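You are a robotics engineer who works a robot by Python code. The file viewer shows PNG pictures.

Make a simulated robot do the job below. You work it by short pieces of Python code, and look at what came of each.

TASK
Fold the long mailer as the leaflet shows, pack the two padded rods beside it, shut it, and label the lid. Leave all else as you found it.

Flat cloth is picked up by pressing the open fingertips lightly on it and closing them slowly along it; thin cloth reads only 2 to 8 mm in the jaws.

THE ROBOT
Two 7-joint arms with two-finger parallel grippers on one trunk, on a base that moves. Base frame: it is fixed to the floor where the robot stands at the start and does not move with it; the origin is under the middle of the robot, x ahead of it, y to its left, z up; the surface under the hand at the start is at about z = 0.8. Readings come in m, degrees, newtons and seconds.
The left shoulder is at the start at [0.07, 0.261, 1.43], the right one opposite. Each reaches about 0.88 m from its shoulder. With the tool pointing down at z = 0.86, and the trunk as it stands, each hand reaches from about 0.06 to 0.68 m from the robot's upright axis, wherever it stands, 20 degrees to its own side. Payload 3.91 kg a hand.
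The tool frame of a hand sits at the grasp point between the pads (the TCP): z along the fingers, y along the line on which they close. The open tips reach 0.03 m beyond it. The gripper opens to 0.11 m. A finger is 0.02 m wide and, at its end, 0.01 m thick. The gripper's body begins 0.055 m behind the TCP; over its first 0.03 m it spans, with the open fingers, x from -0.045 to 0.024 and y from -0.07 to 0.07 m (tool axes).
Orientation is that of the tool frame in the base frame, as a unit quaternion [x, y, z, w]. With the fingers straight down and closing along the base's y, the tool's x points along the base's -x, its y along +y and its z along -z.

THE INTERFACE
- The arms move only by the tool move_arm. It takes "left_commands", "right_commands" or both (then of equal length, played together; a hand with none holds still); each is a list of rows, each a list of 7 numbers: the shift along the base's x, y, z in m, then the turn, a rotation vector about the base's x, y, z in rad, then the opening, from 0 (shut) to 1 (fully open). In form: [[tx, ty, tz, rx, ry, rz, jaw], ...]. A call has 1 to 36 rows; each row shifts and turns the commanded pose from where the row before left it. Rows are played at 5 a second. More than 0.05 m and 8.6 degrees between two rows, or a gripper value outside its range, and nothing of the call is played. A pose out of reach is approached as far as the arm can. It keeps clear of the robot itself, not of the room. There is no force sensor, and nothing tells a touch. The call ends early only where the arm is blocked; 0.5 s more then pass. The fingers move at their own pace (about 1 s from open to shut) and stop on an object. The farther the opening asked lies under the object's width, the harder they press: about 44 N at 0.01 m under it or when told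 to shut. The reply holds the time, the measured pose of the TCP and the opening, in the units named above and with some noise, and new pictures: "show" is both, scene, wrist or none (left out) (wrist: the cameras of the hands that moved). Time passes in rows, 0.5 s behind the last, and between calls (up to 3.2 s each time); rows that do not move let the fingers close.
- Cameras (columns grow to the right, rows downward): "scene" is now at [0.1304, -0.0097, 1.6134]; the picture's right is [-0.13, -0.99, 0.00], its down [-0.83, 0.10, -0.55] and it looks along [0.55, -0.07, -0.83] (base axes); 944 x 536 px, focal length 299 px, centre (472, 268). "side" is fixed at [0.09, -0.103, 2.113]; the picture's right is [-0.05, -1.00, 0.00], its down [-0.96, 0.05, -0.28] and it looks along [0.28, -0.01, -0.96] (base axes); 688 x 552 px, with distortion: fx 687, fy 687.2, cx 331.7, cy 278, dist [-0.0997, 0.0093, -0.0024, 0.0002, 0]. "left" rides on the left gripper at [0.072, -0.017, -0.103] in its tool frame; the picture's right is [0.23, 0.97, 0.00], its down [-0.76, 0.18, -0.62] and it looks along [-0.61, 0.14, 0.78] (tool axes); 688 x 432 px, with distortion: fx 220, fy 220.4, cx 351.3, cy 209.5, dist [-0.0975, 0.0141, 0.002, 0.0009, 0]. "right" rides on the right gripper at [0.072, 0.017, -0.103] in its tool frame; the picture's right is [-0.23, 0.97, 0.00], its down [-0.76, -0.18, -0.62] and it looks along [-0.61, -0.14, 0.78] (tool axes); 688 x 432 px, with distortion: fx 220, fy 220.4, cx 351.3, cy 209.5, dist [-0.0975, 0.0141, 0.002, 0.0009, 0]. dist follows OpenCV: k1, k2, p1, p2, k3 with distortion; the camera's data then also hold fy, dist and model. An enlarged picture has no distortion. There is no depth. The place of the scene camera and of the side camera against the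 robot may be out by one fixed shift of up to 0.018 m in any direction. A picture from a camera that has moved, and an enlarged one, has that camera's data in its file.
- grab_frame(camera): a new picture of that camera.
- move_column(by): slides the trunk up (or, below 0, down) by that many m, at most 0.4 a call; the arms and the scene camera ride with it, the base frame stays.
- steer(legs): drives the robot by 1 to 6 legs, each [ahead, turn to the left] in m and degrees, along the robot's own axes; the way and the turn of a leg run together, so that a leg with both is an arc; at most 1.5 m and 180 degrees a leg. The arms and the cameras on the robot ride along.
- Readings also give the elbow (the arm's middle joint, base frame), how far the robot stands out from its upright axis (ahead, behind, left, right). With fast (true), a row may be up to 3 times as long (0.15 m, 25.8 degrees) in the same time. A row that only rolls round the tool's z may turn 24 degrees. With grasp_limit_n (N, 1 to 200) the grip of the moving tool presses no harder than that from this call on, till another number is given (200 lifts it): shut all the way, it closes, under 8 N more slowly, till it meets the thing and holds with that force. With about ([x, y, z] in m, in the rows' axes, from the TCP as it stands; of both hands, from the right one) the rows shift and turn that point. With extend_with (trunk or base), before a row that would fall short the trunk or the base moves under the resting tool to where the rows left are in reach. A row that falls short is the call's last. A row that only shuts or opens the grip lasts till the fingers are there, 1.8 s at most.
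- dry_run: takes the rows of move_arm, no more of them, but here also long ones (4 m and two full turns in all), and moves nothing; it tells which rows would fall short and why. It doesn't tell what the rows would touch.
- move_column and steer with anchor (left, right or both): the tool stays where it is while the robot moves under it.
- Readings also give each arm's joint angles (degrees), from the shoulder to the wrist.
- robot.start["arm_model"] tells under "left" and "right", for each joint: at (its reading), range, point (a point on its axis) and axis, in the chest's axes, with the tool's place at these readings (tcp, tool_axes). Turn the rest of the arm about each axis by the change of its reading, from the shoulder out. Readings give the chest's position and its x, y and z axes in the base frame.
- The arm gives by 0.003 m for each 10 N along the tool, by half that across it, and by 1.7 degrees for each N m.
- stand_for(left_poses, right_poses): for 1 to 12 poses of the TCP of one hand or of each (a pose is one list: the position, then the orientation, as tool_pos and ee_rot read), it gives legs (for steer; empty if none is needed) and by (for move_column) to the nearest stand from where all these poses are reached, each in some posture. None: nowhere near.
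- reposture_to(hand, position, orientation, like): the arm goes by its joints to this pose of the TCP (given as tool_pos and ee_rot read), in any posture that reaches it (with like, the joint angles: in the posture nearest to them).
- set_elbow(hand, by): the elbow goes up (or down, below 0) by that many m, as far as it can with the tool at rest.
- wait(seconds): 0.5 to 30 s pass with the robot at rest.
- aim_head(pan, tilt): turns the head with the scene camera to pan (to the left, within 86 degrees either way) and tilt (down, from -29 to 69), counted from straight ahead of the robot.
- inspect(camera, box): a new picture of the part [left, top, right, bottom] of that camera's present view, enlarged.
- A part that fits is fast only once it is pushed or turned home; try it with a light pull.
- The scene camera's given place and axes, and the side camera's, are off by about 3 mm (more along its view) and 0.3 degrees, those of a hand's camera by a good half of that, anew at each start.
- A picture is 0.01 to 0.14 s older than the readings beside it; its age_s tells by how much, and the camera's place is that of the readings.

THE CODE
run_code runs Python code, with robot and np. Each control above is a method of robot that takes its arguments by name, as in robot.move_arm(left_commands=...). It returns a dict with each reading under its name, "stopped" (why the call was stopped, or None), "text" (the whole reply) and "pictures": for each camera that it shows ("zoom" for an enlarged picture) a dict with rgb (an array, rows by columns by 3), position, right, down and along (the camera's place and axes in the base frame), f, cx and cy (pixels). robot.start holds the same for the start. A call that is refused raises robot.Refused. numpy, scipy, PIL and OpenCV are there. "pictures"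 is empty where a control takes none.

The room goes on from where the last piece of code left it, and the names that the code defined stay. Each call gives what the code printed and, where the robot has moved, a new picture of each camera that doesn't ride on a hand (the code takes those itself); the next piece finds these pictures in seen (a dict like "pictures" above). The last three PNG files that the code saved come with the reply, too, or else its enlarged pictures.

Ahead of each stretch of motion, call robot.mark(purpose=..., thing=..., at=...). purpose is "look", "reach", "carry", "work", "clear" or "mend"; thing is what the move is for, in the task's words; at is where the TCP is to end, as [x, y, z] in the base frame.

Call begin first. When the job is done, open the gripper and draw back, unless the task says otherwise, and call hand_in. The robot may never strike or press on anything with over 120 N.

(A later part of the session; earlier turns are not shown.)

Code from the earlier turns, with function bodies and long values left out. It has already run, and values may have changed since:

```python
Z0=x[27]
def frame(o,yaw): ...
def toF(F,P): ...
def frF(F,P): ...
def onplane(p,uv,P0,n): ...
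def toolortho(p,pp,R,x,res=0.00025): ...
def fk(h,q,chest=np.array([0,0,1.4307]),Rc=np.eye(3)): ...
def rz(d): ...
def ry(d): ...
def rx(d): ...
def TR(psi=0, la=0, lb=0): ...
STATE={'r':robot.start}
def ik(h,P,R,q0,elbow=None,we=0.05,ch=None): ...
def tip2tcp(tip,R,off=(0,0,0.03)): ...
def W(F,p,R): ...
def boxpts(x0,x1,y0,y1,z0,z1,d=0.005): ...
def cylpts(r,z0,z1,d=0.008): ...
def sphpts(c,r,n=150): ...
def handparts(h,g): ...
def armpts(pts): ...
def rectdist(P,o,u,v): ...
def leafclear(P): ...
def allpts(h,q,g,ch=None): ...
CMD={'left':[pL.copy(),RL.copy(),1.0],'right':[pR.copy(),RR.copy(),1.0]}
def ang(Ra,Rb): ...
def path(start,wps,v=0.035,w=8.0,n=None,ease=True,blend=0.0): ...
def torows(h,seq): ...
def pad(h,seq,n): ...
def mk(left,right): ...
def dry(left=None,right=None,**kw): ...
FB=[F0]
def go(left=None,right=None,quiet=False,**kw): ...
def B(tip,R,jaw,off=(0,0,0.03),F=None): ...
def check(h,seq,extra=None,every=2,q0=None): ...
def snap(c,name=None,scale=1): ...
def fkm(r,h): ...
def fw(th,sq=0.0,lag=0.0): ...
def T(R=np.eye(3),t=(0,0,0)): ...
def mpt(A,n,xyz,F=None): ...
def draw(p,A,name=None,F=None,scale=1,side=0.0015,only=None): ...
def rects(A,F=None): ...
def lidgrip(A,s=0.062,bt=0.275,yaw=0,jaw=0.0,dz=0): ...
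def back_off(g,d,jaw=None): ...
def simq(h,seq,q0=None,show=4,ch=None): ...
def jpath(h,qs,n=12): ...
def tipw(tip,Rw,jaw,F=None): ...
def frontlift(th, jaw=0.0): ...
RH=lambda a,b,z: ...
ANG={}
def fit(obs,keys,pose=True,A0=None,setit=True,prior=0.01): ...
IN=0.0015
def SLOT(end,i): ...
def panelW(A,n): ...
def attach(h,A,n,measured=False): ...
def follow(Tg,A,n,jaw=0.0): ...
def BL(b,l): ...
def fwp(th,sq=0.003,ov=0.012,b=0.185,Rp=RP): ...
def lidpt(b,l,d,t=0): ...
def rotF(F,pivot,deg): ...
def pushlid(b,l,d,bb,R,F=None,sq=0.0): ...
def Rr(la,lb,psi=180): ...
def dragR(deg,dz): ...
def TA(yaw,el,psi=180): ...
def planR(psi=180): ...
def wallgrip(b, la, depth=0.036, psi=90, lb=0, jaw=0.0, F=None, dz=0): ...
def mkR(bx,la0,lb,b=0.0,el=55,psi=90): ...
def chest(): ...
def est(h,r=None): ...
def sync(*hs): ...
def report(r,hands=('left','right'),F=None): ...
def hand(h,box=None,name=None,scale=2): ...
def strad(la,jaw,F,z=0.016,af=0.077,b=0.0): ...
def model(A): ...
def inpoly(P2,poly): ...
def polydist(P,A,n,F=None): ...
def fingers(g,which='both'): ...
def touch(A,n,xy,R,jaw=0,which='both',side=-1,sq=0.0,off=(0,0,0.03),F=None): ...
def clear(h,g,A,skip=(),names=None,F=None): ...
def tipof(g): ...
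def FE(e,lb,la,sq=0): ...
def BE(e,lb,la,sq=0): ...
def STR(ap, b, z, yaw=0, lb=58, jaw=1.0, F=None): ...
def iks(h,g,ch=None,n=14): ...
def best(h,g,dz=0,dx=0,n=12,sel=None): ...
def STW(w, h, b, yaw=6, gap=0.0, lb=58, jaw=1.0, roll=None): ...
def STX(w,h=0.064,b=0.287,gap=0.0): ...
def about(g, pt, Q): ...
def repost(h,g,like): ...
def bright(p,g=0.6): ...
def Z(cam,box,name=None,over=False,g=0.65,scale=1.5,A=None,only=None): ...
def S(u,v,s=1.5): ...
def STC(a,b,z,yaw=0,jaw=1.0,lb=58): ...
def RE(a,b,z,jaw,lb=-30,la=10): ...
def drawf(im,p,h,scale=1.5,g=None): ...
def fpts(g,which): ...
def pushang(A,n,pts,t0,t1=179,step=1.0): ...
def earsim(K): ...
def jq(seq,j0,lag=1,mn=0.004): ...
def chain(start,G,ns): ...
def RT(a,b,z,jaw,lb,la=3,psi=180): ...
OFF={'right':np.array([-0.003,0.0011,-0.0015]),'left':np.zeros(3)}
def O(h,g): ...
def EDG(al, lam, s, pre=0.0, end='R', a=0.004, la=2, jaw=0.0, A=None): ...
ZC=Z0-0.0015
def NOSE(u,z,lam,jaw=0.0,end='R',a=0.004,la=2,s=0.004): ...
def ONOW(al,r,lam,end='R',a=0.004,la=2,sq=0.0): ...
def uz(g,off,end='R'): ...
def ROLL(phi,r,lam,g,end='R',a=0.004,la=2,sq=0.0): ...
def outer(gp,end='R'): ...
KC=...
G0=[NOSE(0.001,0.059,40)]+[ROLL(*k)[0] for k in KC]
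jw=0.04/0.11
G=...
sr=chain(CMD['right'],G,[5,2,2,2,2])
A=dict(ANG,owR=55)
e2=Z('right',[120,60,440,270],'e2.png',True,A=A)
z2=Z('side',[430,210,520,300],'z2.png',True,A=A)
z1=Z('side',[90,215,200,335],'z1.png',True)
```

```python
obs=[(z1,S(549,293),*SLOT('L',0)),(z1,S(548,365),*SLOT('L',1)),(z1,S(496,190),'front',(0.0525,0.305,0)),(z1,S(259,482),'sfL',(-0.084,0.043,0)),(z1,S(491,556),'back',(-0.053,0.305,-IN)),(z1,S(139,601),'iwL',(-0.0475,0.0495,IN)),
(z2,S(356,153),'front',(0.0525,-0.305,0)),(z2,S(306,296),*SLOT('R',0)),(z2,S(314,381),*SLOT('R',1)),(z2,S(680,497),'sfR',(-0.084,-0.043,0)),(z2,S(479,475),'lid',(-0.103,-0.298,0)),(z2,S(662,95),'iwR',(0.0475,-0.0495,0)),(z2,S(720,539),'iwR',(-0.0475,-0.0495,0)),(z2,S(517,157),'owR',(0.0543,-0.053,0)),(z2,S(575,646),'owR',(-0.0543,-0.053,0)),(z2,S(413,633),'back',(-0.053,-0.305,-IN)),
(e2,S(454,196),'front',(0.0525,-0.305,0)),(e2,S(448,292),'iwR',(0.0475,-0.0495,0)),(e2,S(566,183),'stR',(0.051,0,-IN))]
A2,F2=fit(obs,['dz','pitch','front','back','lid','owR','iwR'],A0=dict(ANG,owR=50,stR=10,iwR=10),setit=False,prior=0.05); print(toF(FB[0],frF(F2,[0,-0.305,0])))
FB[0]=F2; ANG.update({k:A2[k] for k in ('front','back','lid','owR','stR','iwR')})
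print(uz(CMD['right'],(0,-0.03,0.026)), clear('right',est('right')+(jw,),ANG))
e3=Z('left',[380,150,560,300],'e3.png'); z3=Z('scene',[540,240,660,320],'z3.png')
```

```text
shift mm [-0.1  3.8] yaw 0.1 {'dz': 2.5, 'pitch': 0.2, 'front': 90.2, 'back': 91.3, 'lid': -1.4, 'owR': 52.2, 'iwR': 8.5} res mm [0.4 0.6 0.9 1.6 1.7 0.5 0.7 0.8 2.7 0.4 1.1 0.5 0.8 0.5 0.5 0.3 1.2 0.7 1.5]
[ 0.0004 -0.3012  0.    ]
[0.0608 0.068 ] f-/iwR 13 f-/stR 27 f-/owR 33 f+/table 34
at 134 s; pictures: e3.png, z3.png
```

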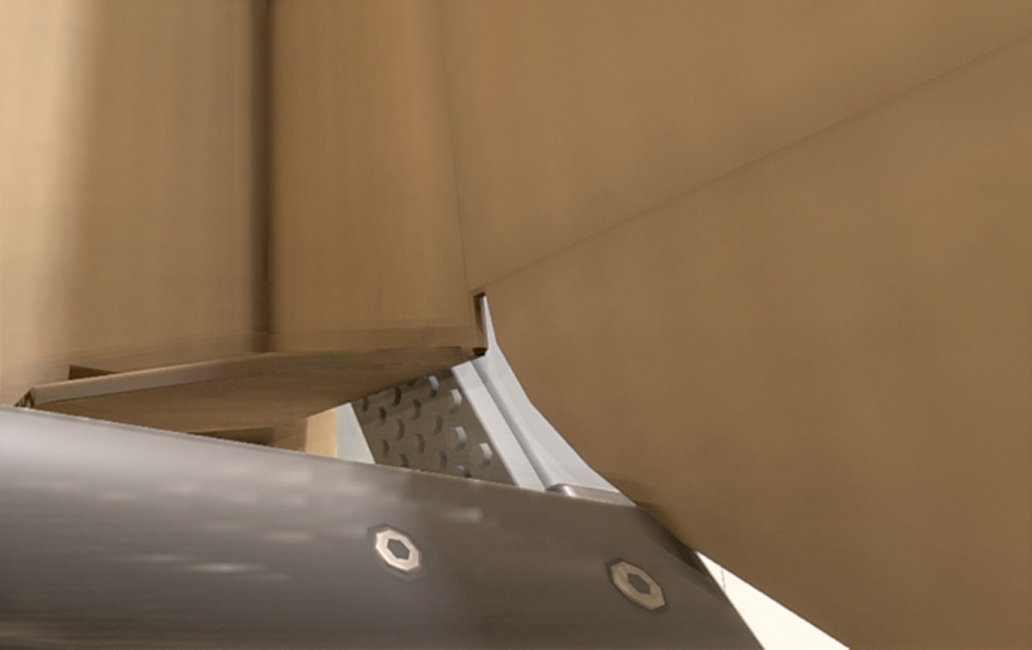

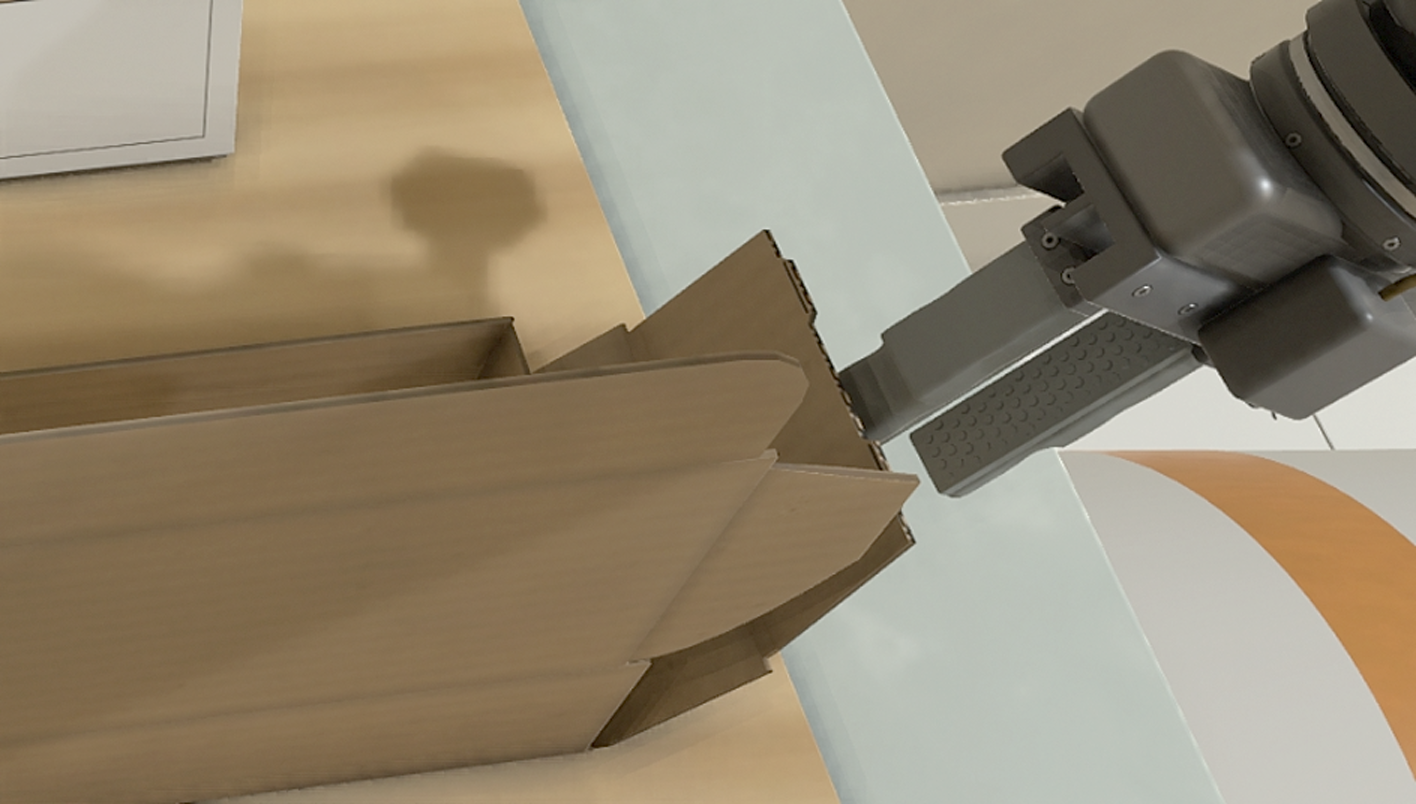

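```python
OFF['right']=np.array([-0.0005,0.0003,0.0005])
G0=[NOSE(0.044,0.069,33,jw),NOSE(0.016,0.075,34,jw),NOSE(-0.008,0.076,35,jw),ROLL(52,0.015,35,0.04)[0]]
for g in G0: print(uz(g,(0,-0.03,0.026)),outer(g))
G=[O('right',g) for g in G0]
sr=chain(CMD['right'],G,[2,3,3,2]); dry(None,sr)
robot.mark(purpose='work',thing='right inner wall of the mailer',at=sr[-1][0].round(3).tolist())
r=go(None,sr)
A=ROLL(52,0.015,35,0.04)[1]
e2=Z('right',[120,60,440,270],'e2.png',True,A=A); z2=Z('side',[420,210,510,300],'z2.png',True,A=A)
```

```text
[0.044 0.069] [0.0838 0.0384]
[0.016 0.075] [0.0552 0.0437]
[-0.008  0.076] [0.0307 0.044 ]
[-0.0163  0.0762] [0.0223 0.0442]
right n 10 max step 0.0095 0.3
every row is in reach
left tip [-0.0007  0.2619  0.0111] give mm [1.1 1.3 0.3] rot [-0.8 -0.  -0.3] w 0.1088 q [54, 37, -114, 60, -2, 46, -139] elb [0.32 0.47 1.19]
right tip [ 0.0041 -0.3129  0.0558] give mm [0.6 0.9 1.2] rot [-0.3  0.1 -0.2] w 0.0403 q [64, 50, -102, 65, -45, 32, -72] elb [ 0.3  -0.53  1.26]
t 136.1 chest [0.0002, 0.0016, 1.3869] stopped None
at 136 s; pictures: scene, side, e2.png, z2.png
```

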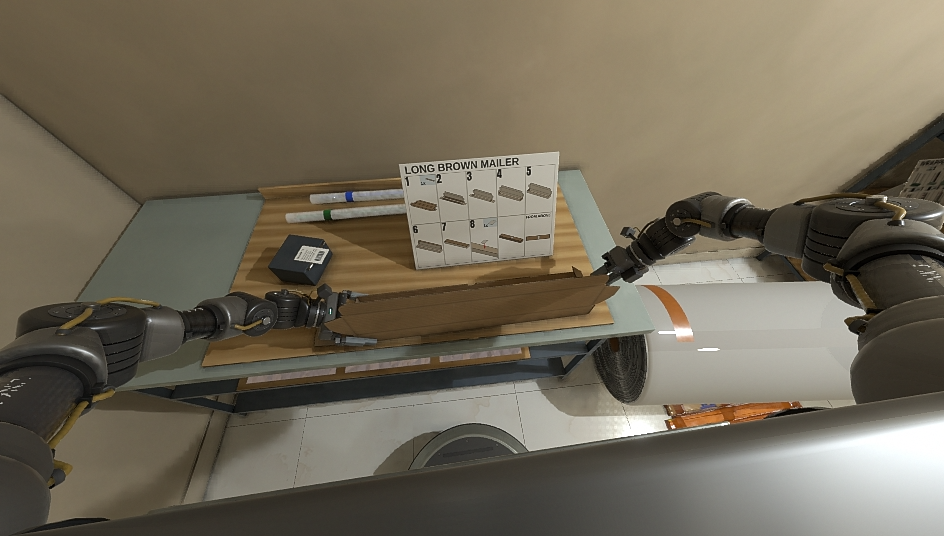

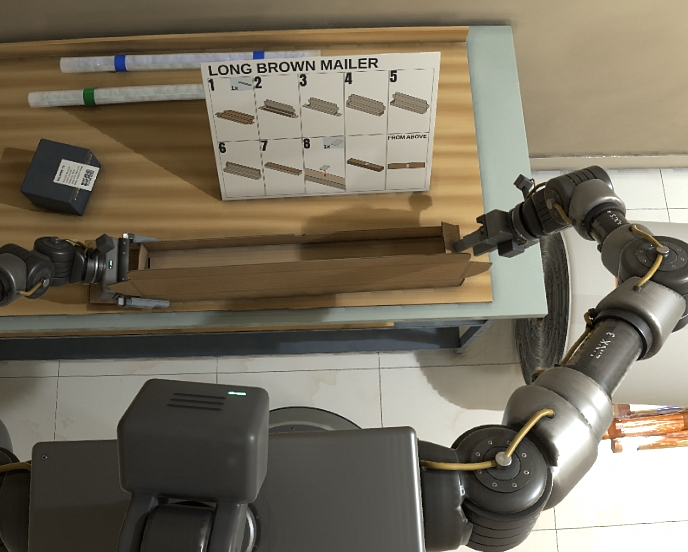

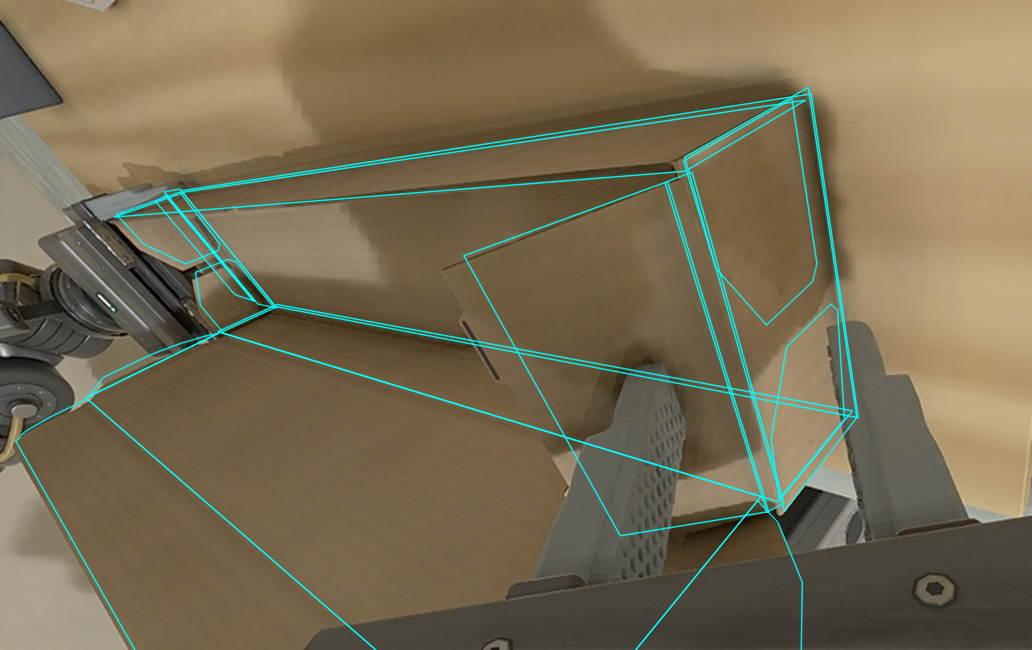

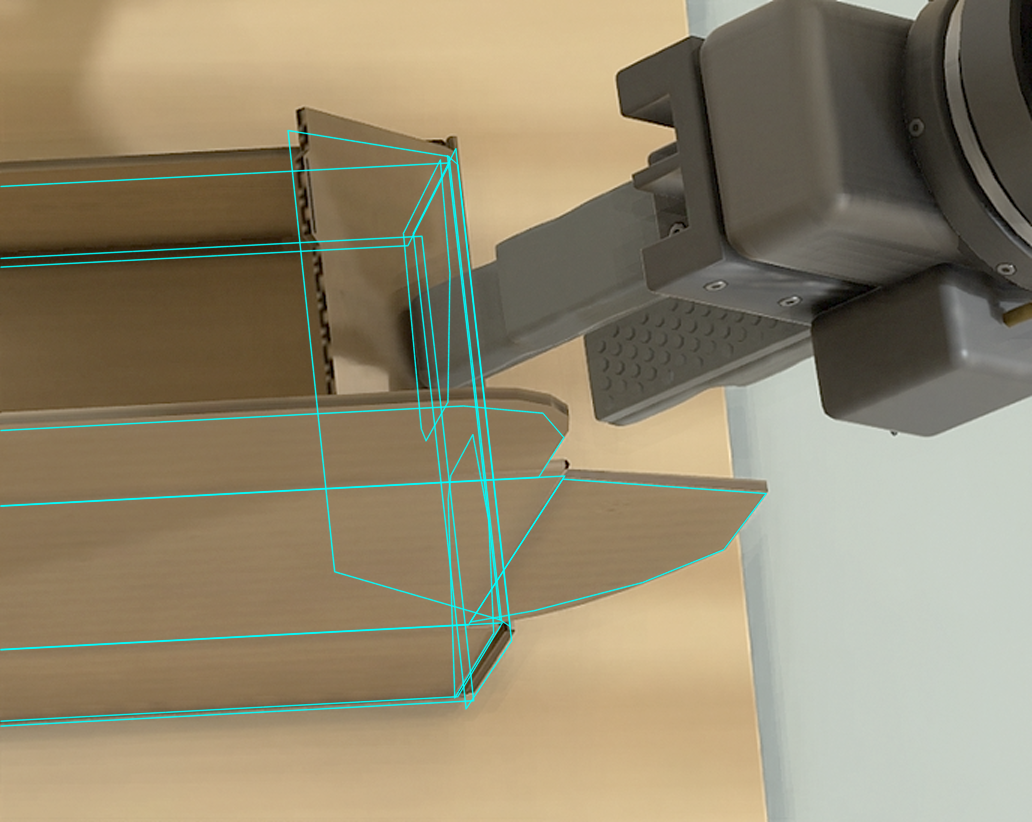

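```python
KC=[(66,0.019,34,0.040),(80,0.023,31,0.040),(95,0.027,27,0.040),(110,0.029,21,0.040)]
G0=[ROLL(*k)[0] for k in KC]
for k,g in zip(KC,G0): print(k,outer(g))
G=[O('right',g) for g in G0]
sr=chain(CMD['right'],G,[2,2,2,2]); dry(None,sr)
robot.mark(purpose='work',thing='right inner wall of the mailer',at=sr[-1][0].round(3).tolist())
r=go(None,sr)
A=ROLL(*KC[-1])[1]
e2=Z('right',[200,100,440,260],'e2.png',True,A=A); z2=Z('side',[420,210,510,300],'z2.png',True,A=A)
```

```text
(66, 0.019, 34, 0.04) [0.0161 0.0437]
(80, 0.023, 31, 0.04) [0.0107 0.0422]
(95, 0.027, 27, 0.04) [0.0062 0.0384]
(110, 0.029, 21, 0.04) [0.006  0.0343]
right n 8 max step 0.004 3.0
every row is in reach
left tip [-0.0006  0.2612  0.011 ] give mm [1.1 0.6 0.1] rot [-0.8 -0.1 -0.3] w 0.1087 q [54, 37, -114, 60, -2, 45, -139] elb [0.32 0.47 1.19]
right tip [ 0.0041 -0.293   0.0396] give mm [ 0.7  2.  -0.9] rot [ 0.2  0.2 -0.1] w 0.0408 q [66, 48, -103, 74, -48, 12, -64] elb [ 0.32 -0.52  1.26]
t 138.2 chest [0.0005, 0.0016, 1.3866] stopped None
at 138 s; pictures: scene, side, e2.png, z2.png
```

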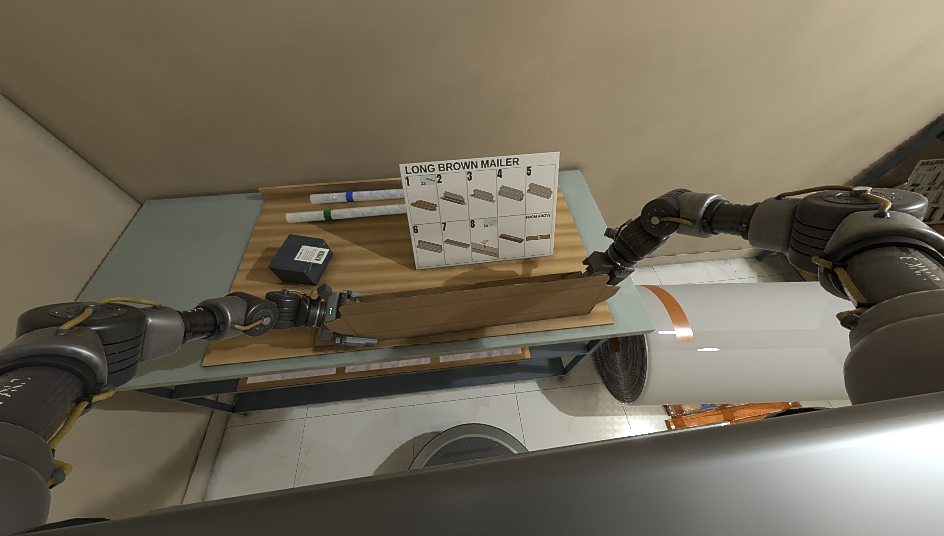

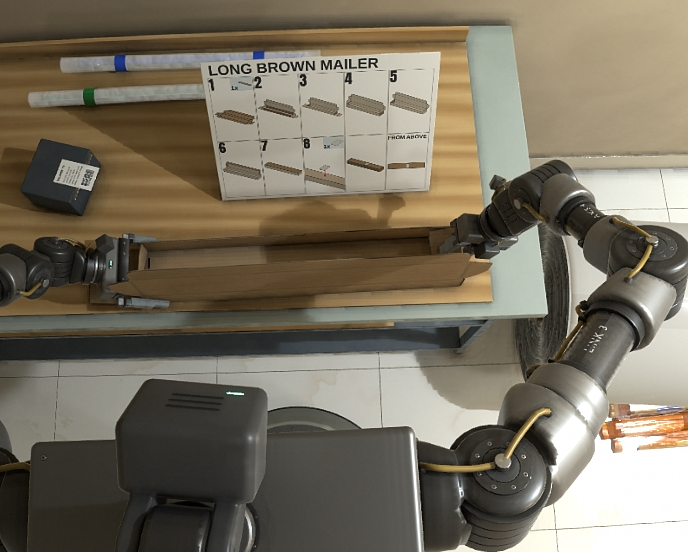

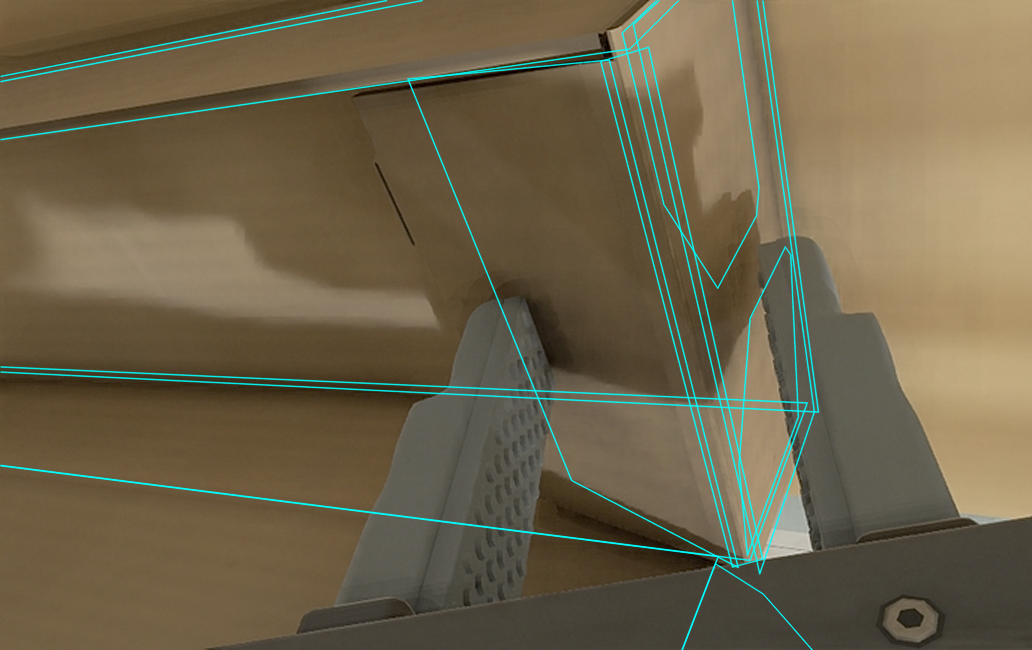

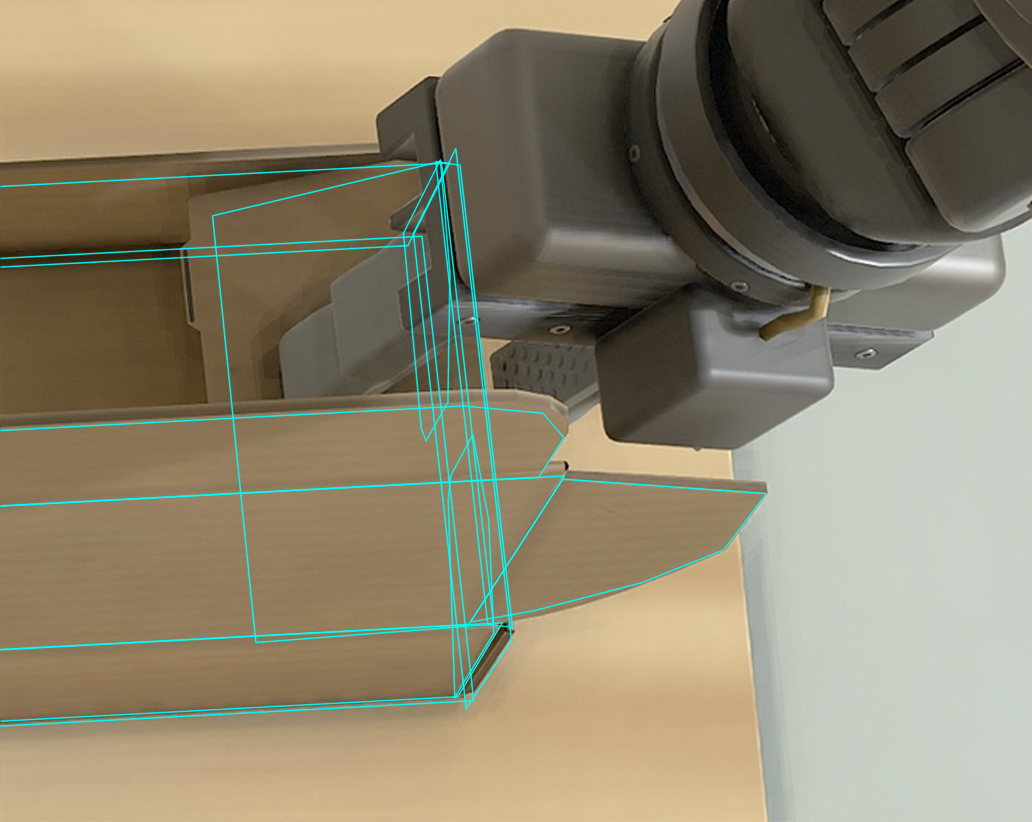

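```python
KC=[(125,0.031,15,0.038),(140,0.033,9,0.034),(160,0.035,3,0.026),(174,0.037,0,0.017)]
G0=[ROLL(*k)[0] for k in KC]; gE=B([0.004,-0.3048,ZC+0.0165],TR(180,2,0),0.008/0.11); G0.append(gE)
for k,g in zip(KC,G0): print(k,outer(g),clear('right',g,ROLL(*k)[1],skip=('iwR','owR','stR','feR','beR')))
G=[O('right',g) for g in G0]
sr=chain(CMD['right'],G,[2,2,2,2,2]); sr=jq(sr+[sr[-1]],jw,lag=1); sr.append((sr[-1][0],sr[-1][1],0.0))
print([round(s[2]*110) for s in sr]); check('right',sr); dry(None,sr)
robot.mark(purpose='work',thing='right inner wall of the mailer',at=sr[-1][0].round(3).tolist())
r=go(None,sr); print(r['text'][:300])
A=dict(ANG,owR=90,stR=90,iwR=90)
e2=Z('right',[240,100,440,260],'e2.png'); z2=Z('side',[420,210,510,300],'z2.png',True,A=A); e1=Z('left',[300,0,480,110],'e1.png')
```

```text
(125, 0.031, 15, 0.038) [0.0057 0.03  ] body/sfR 12 body/lid 12 body/tuck 13 f+/table 29
(140, 0.033, 9, 0.034) [0.0055 0.0257] body/sfR 12 body/lid 12 body/tuck 14 f+/base 24
(160, 0.035, 3, 0.026) [0.0061 0.0197] body/sfR 12 body/lid 12 body/tuck 14 f+/base 19
(174, 0.037, 0, 0.017) [0.0051 0.016 ] body/lid 12 body/sfR 12 f-/base 14 body/tuck 14
[40, 40, 40, 36, 36, 30, 26, 22, 17, 13, 8, 0]
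right end q [  68.   40. -108.   77.  -56.   -8.  -53.] elbow [ 0.353 -0.478  1.26 ]
  f+-z 0.015@7; f--z 0.015@7
right n 12 max step 0.0039 3.0
every row is in reach
left tip [0.0001 0.2613 0.0111] give mm [1.8 0.6 0.3] rot [-0.6 -0.2 -0.1] w 0.1087 q [54, 37, -114, 60, -2, 45, -139] elb [0.32 0.47 1.19]
right tip [ 0.0042 -0.3048  0.0182] give mm [ 0.6 -0.4  2.7] rot [ 0.2 -0.2 -0.1] w 0.0075 q [68, 40, -107, 77, -57, -8, -54] elb [ 0.35 -0.48  1.26]
t 141.1 chest [0.0001, 0.0008, 1.3871] stopped None
t: 141.1
left_tool_pos: [0.4863, 0.2274, 0.8376]
left_ee_rot: [-0.616, 0.617, -0.348, -0.345]
left_gripper_width: 0.1087
left_joint angles: [54.0, 37.0, -114.5, 60.5, -2.0, 45.0, -139.0]
left_elbow: [0.3191, 0.4675, 1.191]
right_tool_pos: [0.494, -0.3639, 0.8587]
right_ee_rot: [1.0, 0.002, -0.016, -
at 141 s; pictures: scene, side, e2.png, z2.png, e1.png
```

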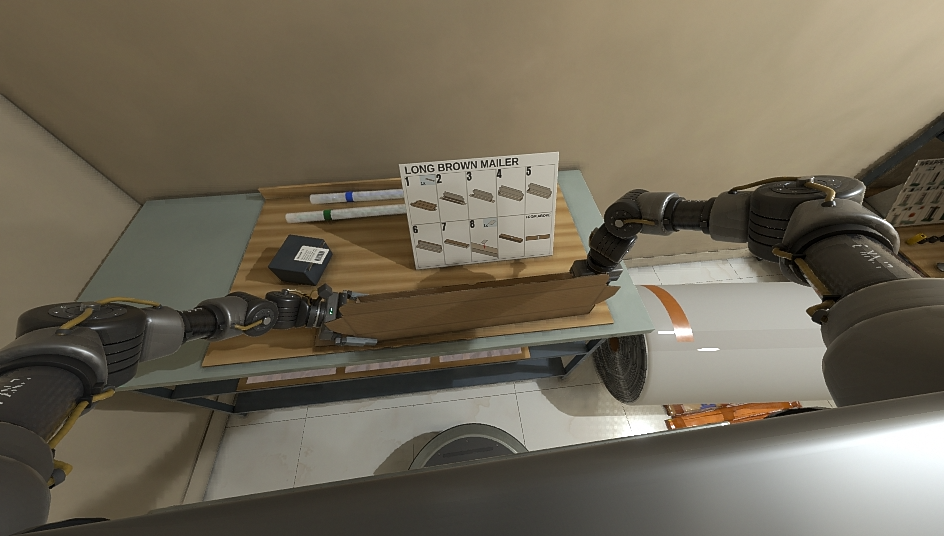

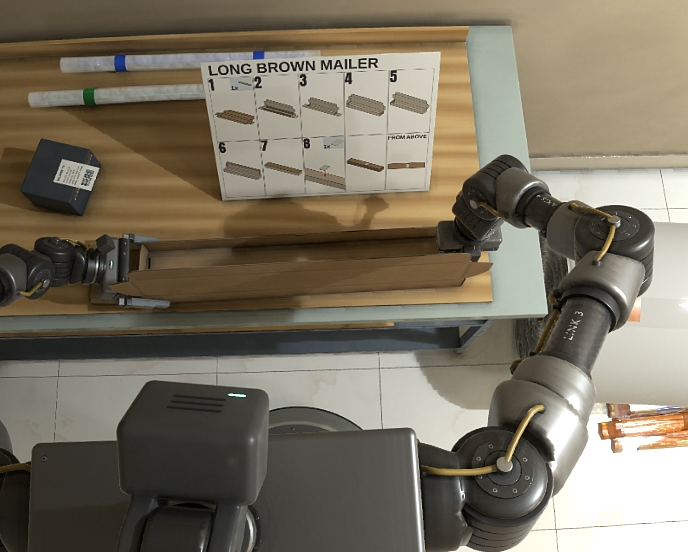

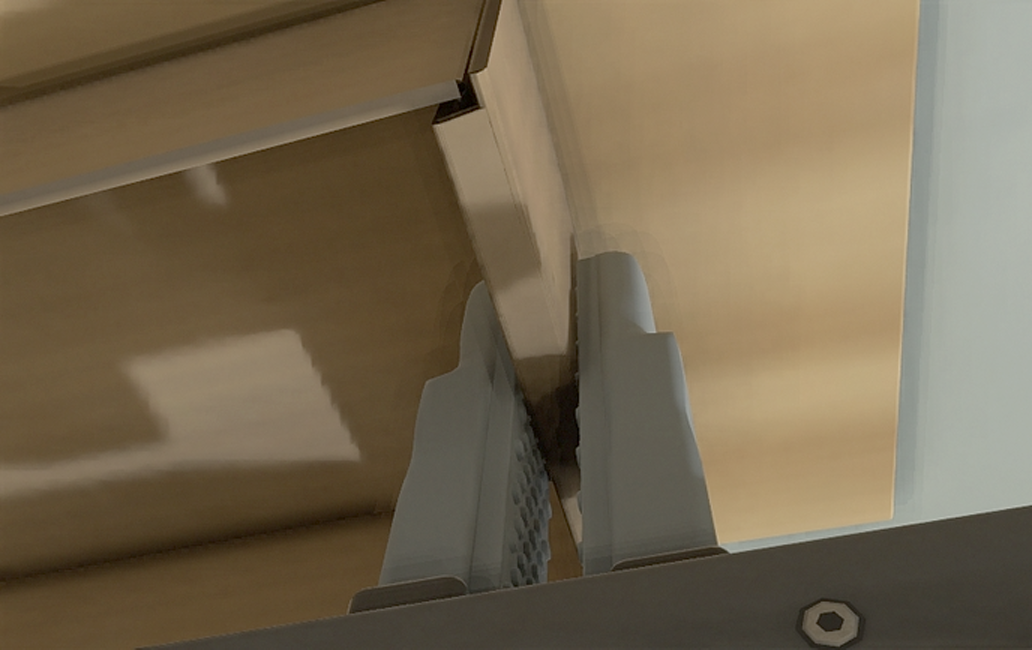

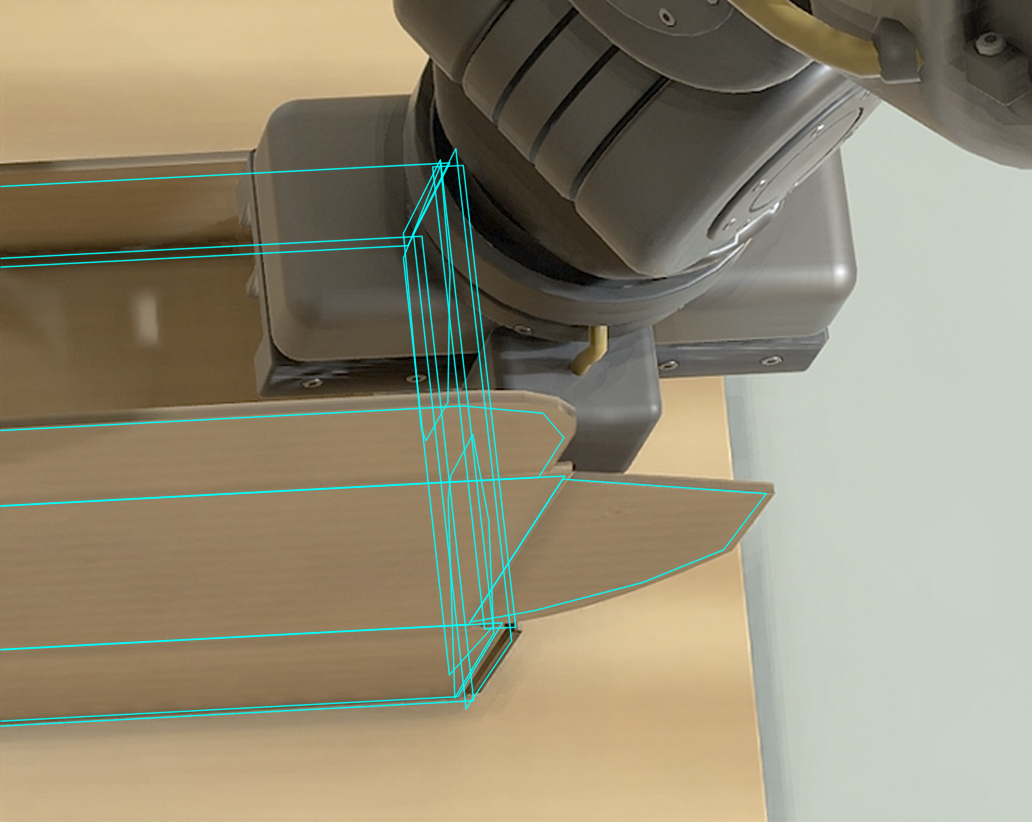

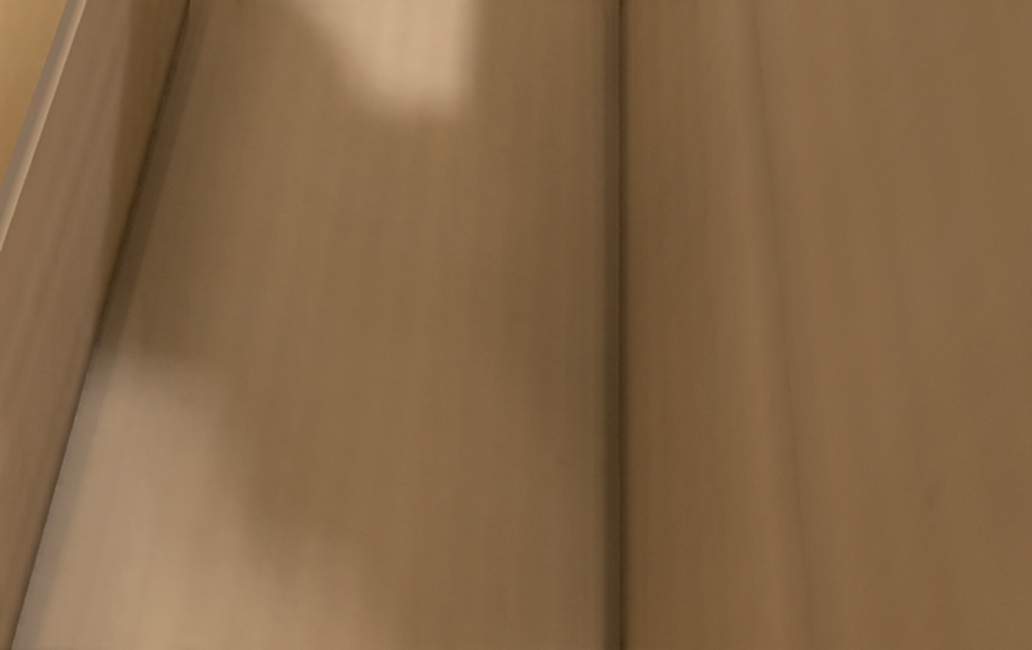

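```python
print(STATE['r']['text'][-260:]); print([k for k in STATE['r']])
g=tuple(CMD['right']); gp=(g[0]+[0,0,-0.006],g[1],0.0)
sr=path(g,[gp],n=3,ease=False)+[gp]
robot.mark(purpose='work',thing='right inner wall of the mailer (tabs into slots)',at=gp[0].round(3).tolist())
r=go(None,sr); print(r['text'][-200:])
e2=Z('right',[280,100,400,200],'e2.png')
gu=(g[0]+[0,0,0.001],g[1],0.0); go_=(gu[0],gu[1],0.03/0.11)
sr=path(gp,[gu],n=2,ease=False)+[go_]
robot.mark(purpose='clear',thing='right end wall of the mailer',at=gu[0].round(3).tolist())
r=go(None,sr); print(r['text'][-200:])
e3=Z('right',[240,100,440,260],'e3.png')
```

```text
up): [-0.896, 0.044]
robot x, y, heading: [0.0022, 0.0034, -0.1]
stands out: [0.598, 0.284, 0.542, 0.558]
chest position: [0.0001, 0.0008, 1.3871]
chest axes: [[1.0, -0.0004, 0.0007], [0.0004, 1.0, -0.0001], [-0.0007, 0.0001, 1.0]]
head pan, tilt: [-7.3, 56.3]
['stopped', 'text', 't', 'left_tool_pos', 'left_ee_rot', 'left_gripper_width', 'left_joint angles', 'left_elbow', 'right_tool_pos', 'right_ee_rot', 'right_gripper_width', 'right_joint angles', 'right_elbow', "right joints allow a turn about the tool's z of", 'trunk travel left (down, up)', 'robot x, y, heading', 'stands out', 'chest position', 'chest axes', 'head pan, tilt', 'pictures']
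left tip [-0.0017  0.2608  0.0113] give mm [-0.   0.1  0.5] rot [-0.6 -0.1 -0. ] w 0.1087 q [54, 37, -114, 60, -2, 45, -139] elb [0.32 0.46 1.19]
right tip [ 0.004  -0.3051  0.0177] give mm [ 0.4 -0.5  8.2] rot [-0.3 -0.1  0.1] w 0.0073 q [68, 40, -108, 76, -57, -8, -54] elb [ 0.35 -0.48  1.26]
t 142.0 chest [-0.0018, 0.0018, 1.387] stopped None
0.1]
stands out: [0.598, 0.284, 0.542, 0.555]
chest position: [-0.0018, 0.0018, 1.387]
chest axes: [[1.0, -0.0003, 0.0022], [0.0003, 1.0, -0.0012], [-0.0022, 0.0012, 1.0]]
head pan, tilt: [-7.2, 56.3]
left tip [0.0005 0.2609 0.0117] give mm [2.2 0.2 0.9] rot [-0.6 -0.2 -0.2] w 0.1087 q [54, 37, -114, 61, -2, 45, -139] elb [0.32 0.47 1.19]
right tip [ 0.0034 -0.3027  0.015 ] give mm [-0.2  1.7 -1.5] rot [ 0.1 -0.2  0.1] w 0.0302 q [67, 40, -107, 77, -56, -9, -54] elb [ 0.35 -0.48  1.26]
t 143.2 chest [0.0009, 0.0008, 1.3859] stopped None
0034, -0.1]
stands out: [0.597, 0.284, 0.542, 0.558]
chest position: [0.0009, 0.0008, 1.3859]
chest axes: [[1.0, 0.0003, 0.0], [-0.0003, 1.0, -0.0001], [0.0, 0.0001, 1.0]]
head pan, tilt: [-7.2, 56.3]
at 143 s; pictures: scene, side, e2.png, e3.png
```

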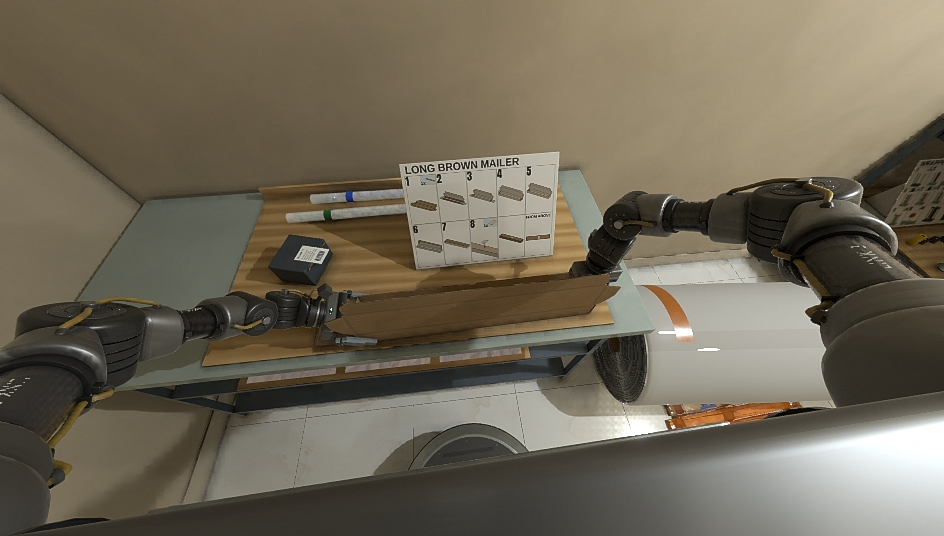

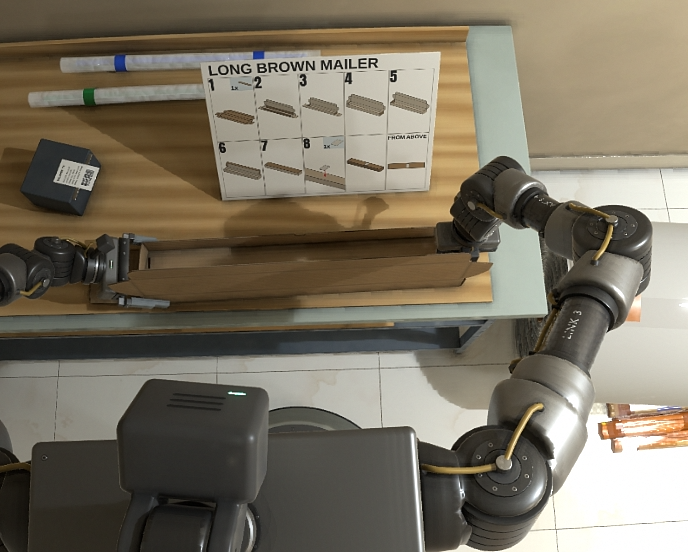

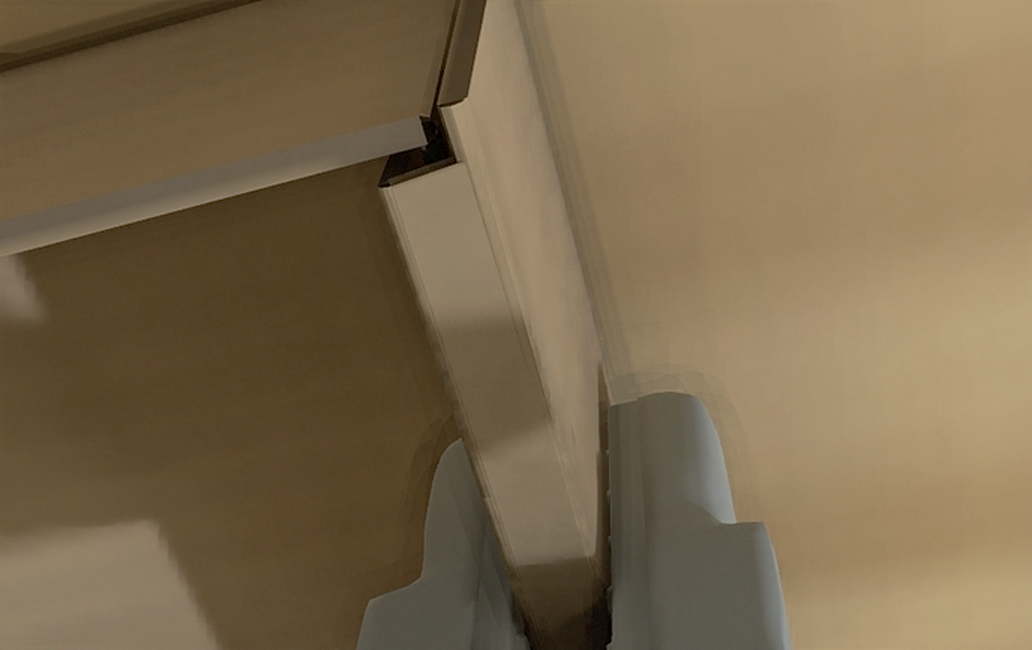

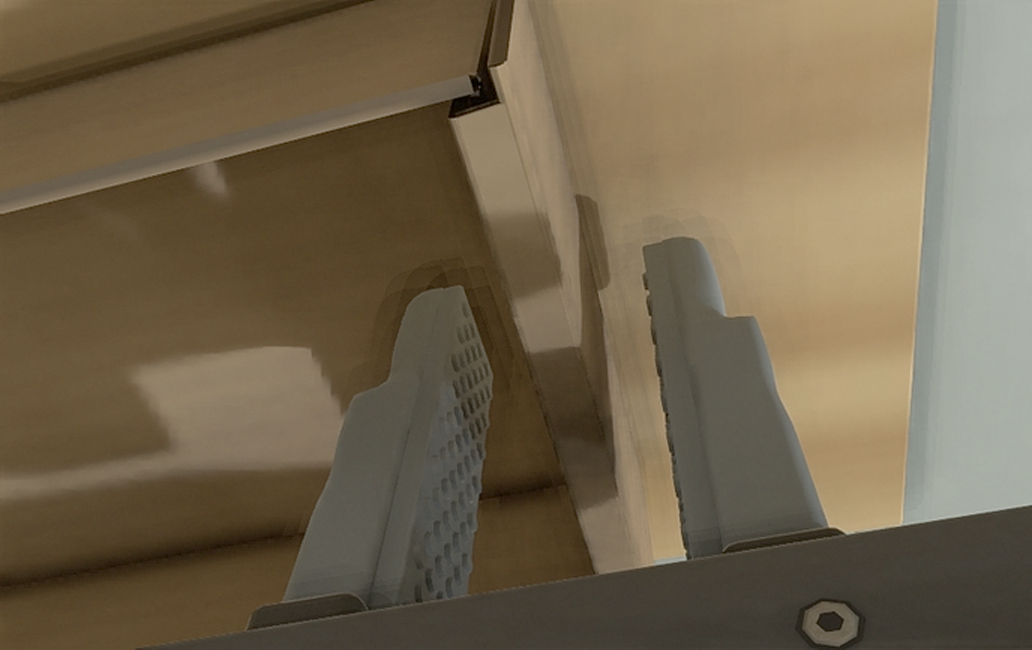

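```python
ANG.update(owR=90,stR=90,iwR=90,feR=90,beR=90,front=89.8,back=90.5,lid=-0.6)
OFF['right']=np.array([0.0,0.0,0.0])
jw=0.03/0.11
gW=wallgrip(0.075,0,depth=0.033,jaw=jw); print(tipof(gW))
for dz in (0,0.015): print(best('right',(gW[0]+[0,0,dz],gW[1],0),dz=-0.044,n=14))
w=[B([0.006,-0.303,Z0+0.066],TR(180,2,0),jw),B([0.03,-0.22,Z0+0.075],TR(170,2,0),jw),B([0.05,-0.05,Z0+0.075],TR(115,0,0),jw),B([0.053,0.07,Z0+0.068],TR(90,0,0),jw)]
sr=path(CMD['right'],w,v=0.035,w=8,blend=0.6)
for x in sr: print(tipof(x),clear('right',x,ANG))
rc={k:v for k,v in rects(ANG).items() if k in('lid','tuck')}
check('right',sr+path(sr[-1],[gW],n=4),rc); dry(None,sr+path(sr[-1],[gW],n=4))
```

```text
[0.053 0.075 0.018]
[(11, [49, -12, -45, 32, -64, -61, 10], [0.36, -0.16, 1.16]), (11, [47, -12, -39, 34, -62, -66, 5], [0.35, -0.16, 1.15])]
[(12, [50, -11, -45, 34, -69, -61, 15], [0.36, -0.16, 1.17]), (11, [54, -12, -56, 31, -71, -51, 22], [0.37, -0.16, 1.18])]
[ 0.004 -0.304  0.03 ] f+/owR 10 f+/stR 10 f-/iwR 11 f-/stR 11
[ 0.006 -0.3    0.057] f+/stR 7 f+/owR 7 f+/iwR 13 f+/feR 15
[ 0.014 -0.276  0.069] f+/stR 16 f+/iwR 16 f+/owR 17 f+/feR 20
[ 0.023 -0.243  0.072] f-/front 25 body/tuck 26 body/lid 26 body/sfR 26
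[ 0.03  -0.214  0.075] f-/front 23 f+/front 27 body/tuck 28 body/lid 29
[ 0.034 -0.189  0.075] f-/front 22 body/tuck 25 body/lid 25 f+/front 27
[ 0.036 -0.165  0.075] body/tuck 22 f-/front 22 body/lid 23 f+/front 27
[ 0.039 -0.141  0.075] body/tuck 21 body/lid 22 f-/front 22 f+/front 26
[ 0.042 -0.116  0.075] body/tuck 21 body/lid 22 f-/front 22 f+/front 26
[ 0.045 -0.092  0.075] body/tuck 22 f-/front 22 body/lid 23 f+/front 26
[ 0.048 -0.068  0.075] f-/front 23 body/tuck 25 body/lid 25 f+/front 26
[ 0.05  -0.041  0.074] f-/front 23 f+/front 25 body/tuck 28 body/lid 29
[ 0.051 -0.008  0.073] f-/front 22 f+/front 24 body/tuck 32 body/lid 32
[0.052 0.027 0.071] f-/front 21 f+/front 23 body/tuck 37 body/lid 37
[0.053 0.056 0.069] f-/front 21 f+/front 22 body/lid 42 body/tuck 42
[0.053 0.07  0.068] f-/front 21 f+/front 21 body/lid 44 body/tuck 44
right end q [ 62. -14. -95.  29. -67. -15.  41.] elbow [ 0.388 -0.135  1.218]
  body-lid 0.015@0; body-tuck 0.016@0; f+-z 0.018@19; f--z 0.018@19
right n 20 max step 0.0342 7.8
every row is in reach
at 143 s; pictures: scene, side
```

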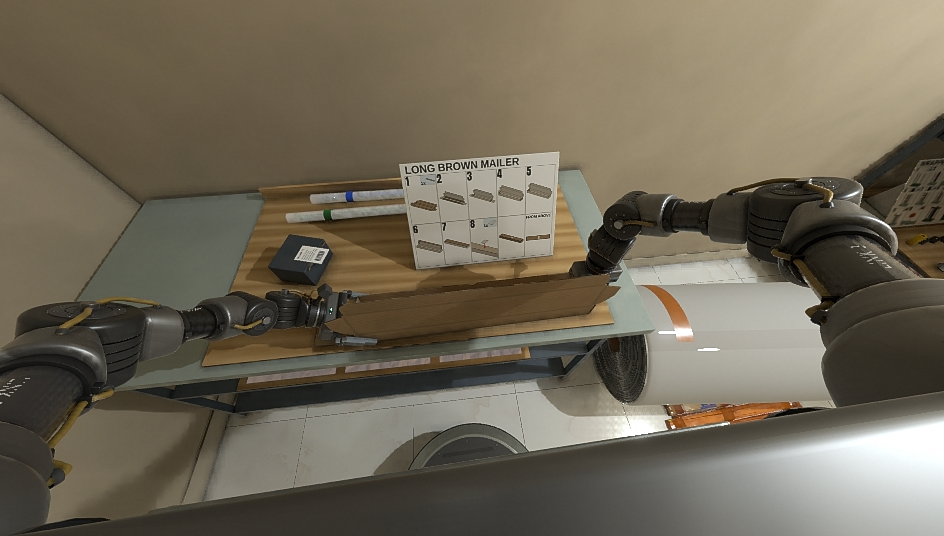

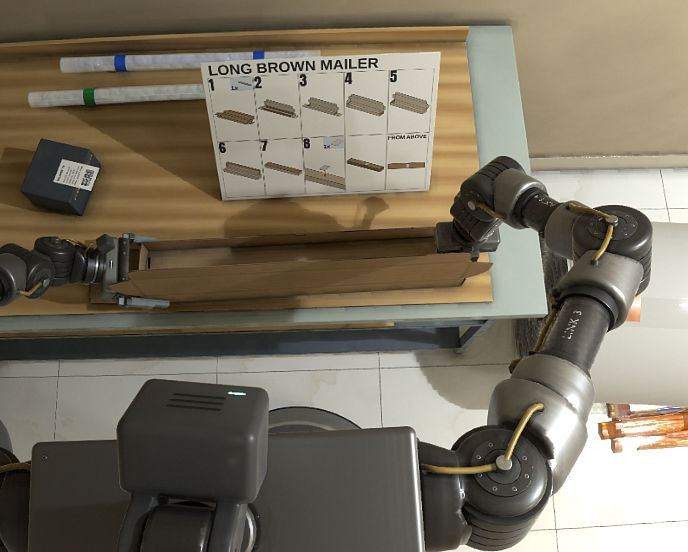

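```python
gW=wallgrip(0.075,0,depth=0.033,lb=-8,jaw=jw)
w=[B([0.006,-0.303,Z0+0.066],TR(180,2,0),jw),B([0.025,-0.235,Z0+0.075],TR(175,2,0),jw)]
s1=path(CMD['right'],w,v=0.03,w=8,blend=0.4)
for x in s1: print(tipof(x),clear('right',x,ANG))
robot.mark(purpose='reach',thing='front wall of the mailer',at=gW[0].round(3).tolist())
r=go(None,s1)
e2=Z('right',[380,90,560,260],'e2.png',g=0.5); z2=Z('side',[420,210,510,300],'z2.png',True,g=0.5); e1=Z('left',[200,150,520,290],'e1.png',True)
```

```text
[ 0.004 -0.304  0.027] f+/owR 10 f+/stR 10 f-/iwR 11 f-/stR 11
[ 0.005 -0.303  0.05 ] f+/owR 9 f+/stR 9 f-/iwR 12 f-/stR 12
[ 0.009 -0.293  0.067] f+/stR 14 f+/owR 14 f+/iwR 15 body/lid 18
[ 0.016 -0.267  0.071] f+/stR 19 f+/iwR 19 f+/owR 23 body/lid 24
[ 0.022 -0.245  0.074] body/tuck 28 body/lid 28 f-/front 28 body/sfR 28
[ 0.025 -0.235  0.075] f-/front 27 body/tuck 29 f+/front 29 body/lid 30
left tip [0.0005 0.261  0.011 ] give mm [2.2 0.3 0.3] rot [-0.6 -0.1 -0.1] w 0.1087 q [54, 37, -114, 61, -2, 45, -139] elb [0.32 0.47 1.19]
right tip [ 0.0241 -0.2326  0.0744] give mm [-0.9  2.4 -0.6] rot [-0.  -0.1 -0.1] w 0.0302 q [72, 34, -103, 83, -67, -10, -37] elb [ 0.38 -0.45  1.28]
t 144.9 chest [0.0011, 0.0009, 1.386] stopped None
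at 145 s; pictures: scene, side, e2.png, z2.png, e1.png
```

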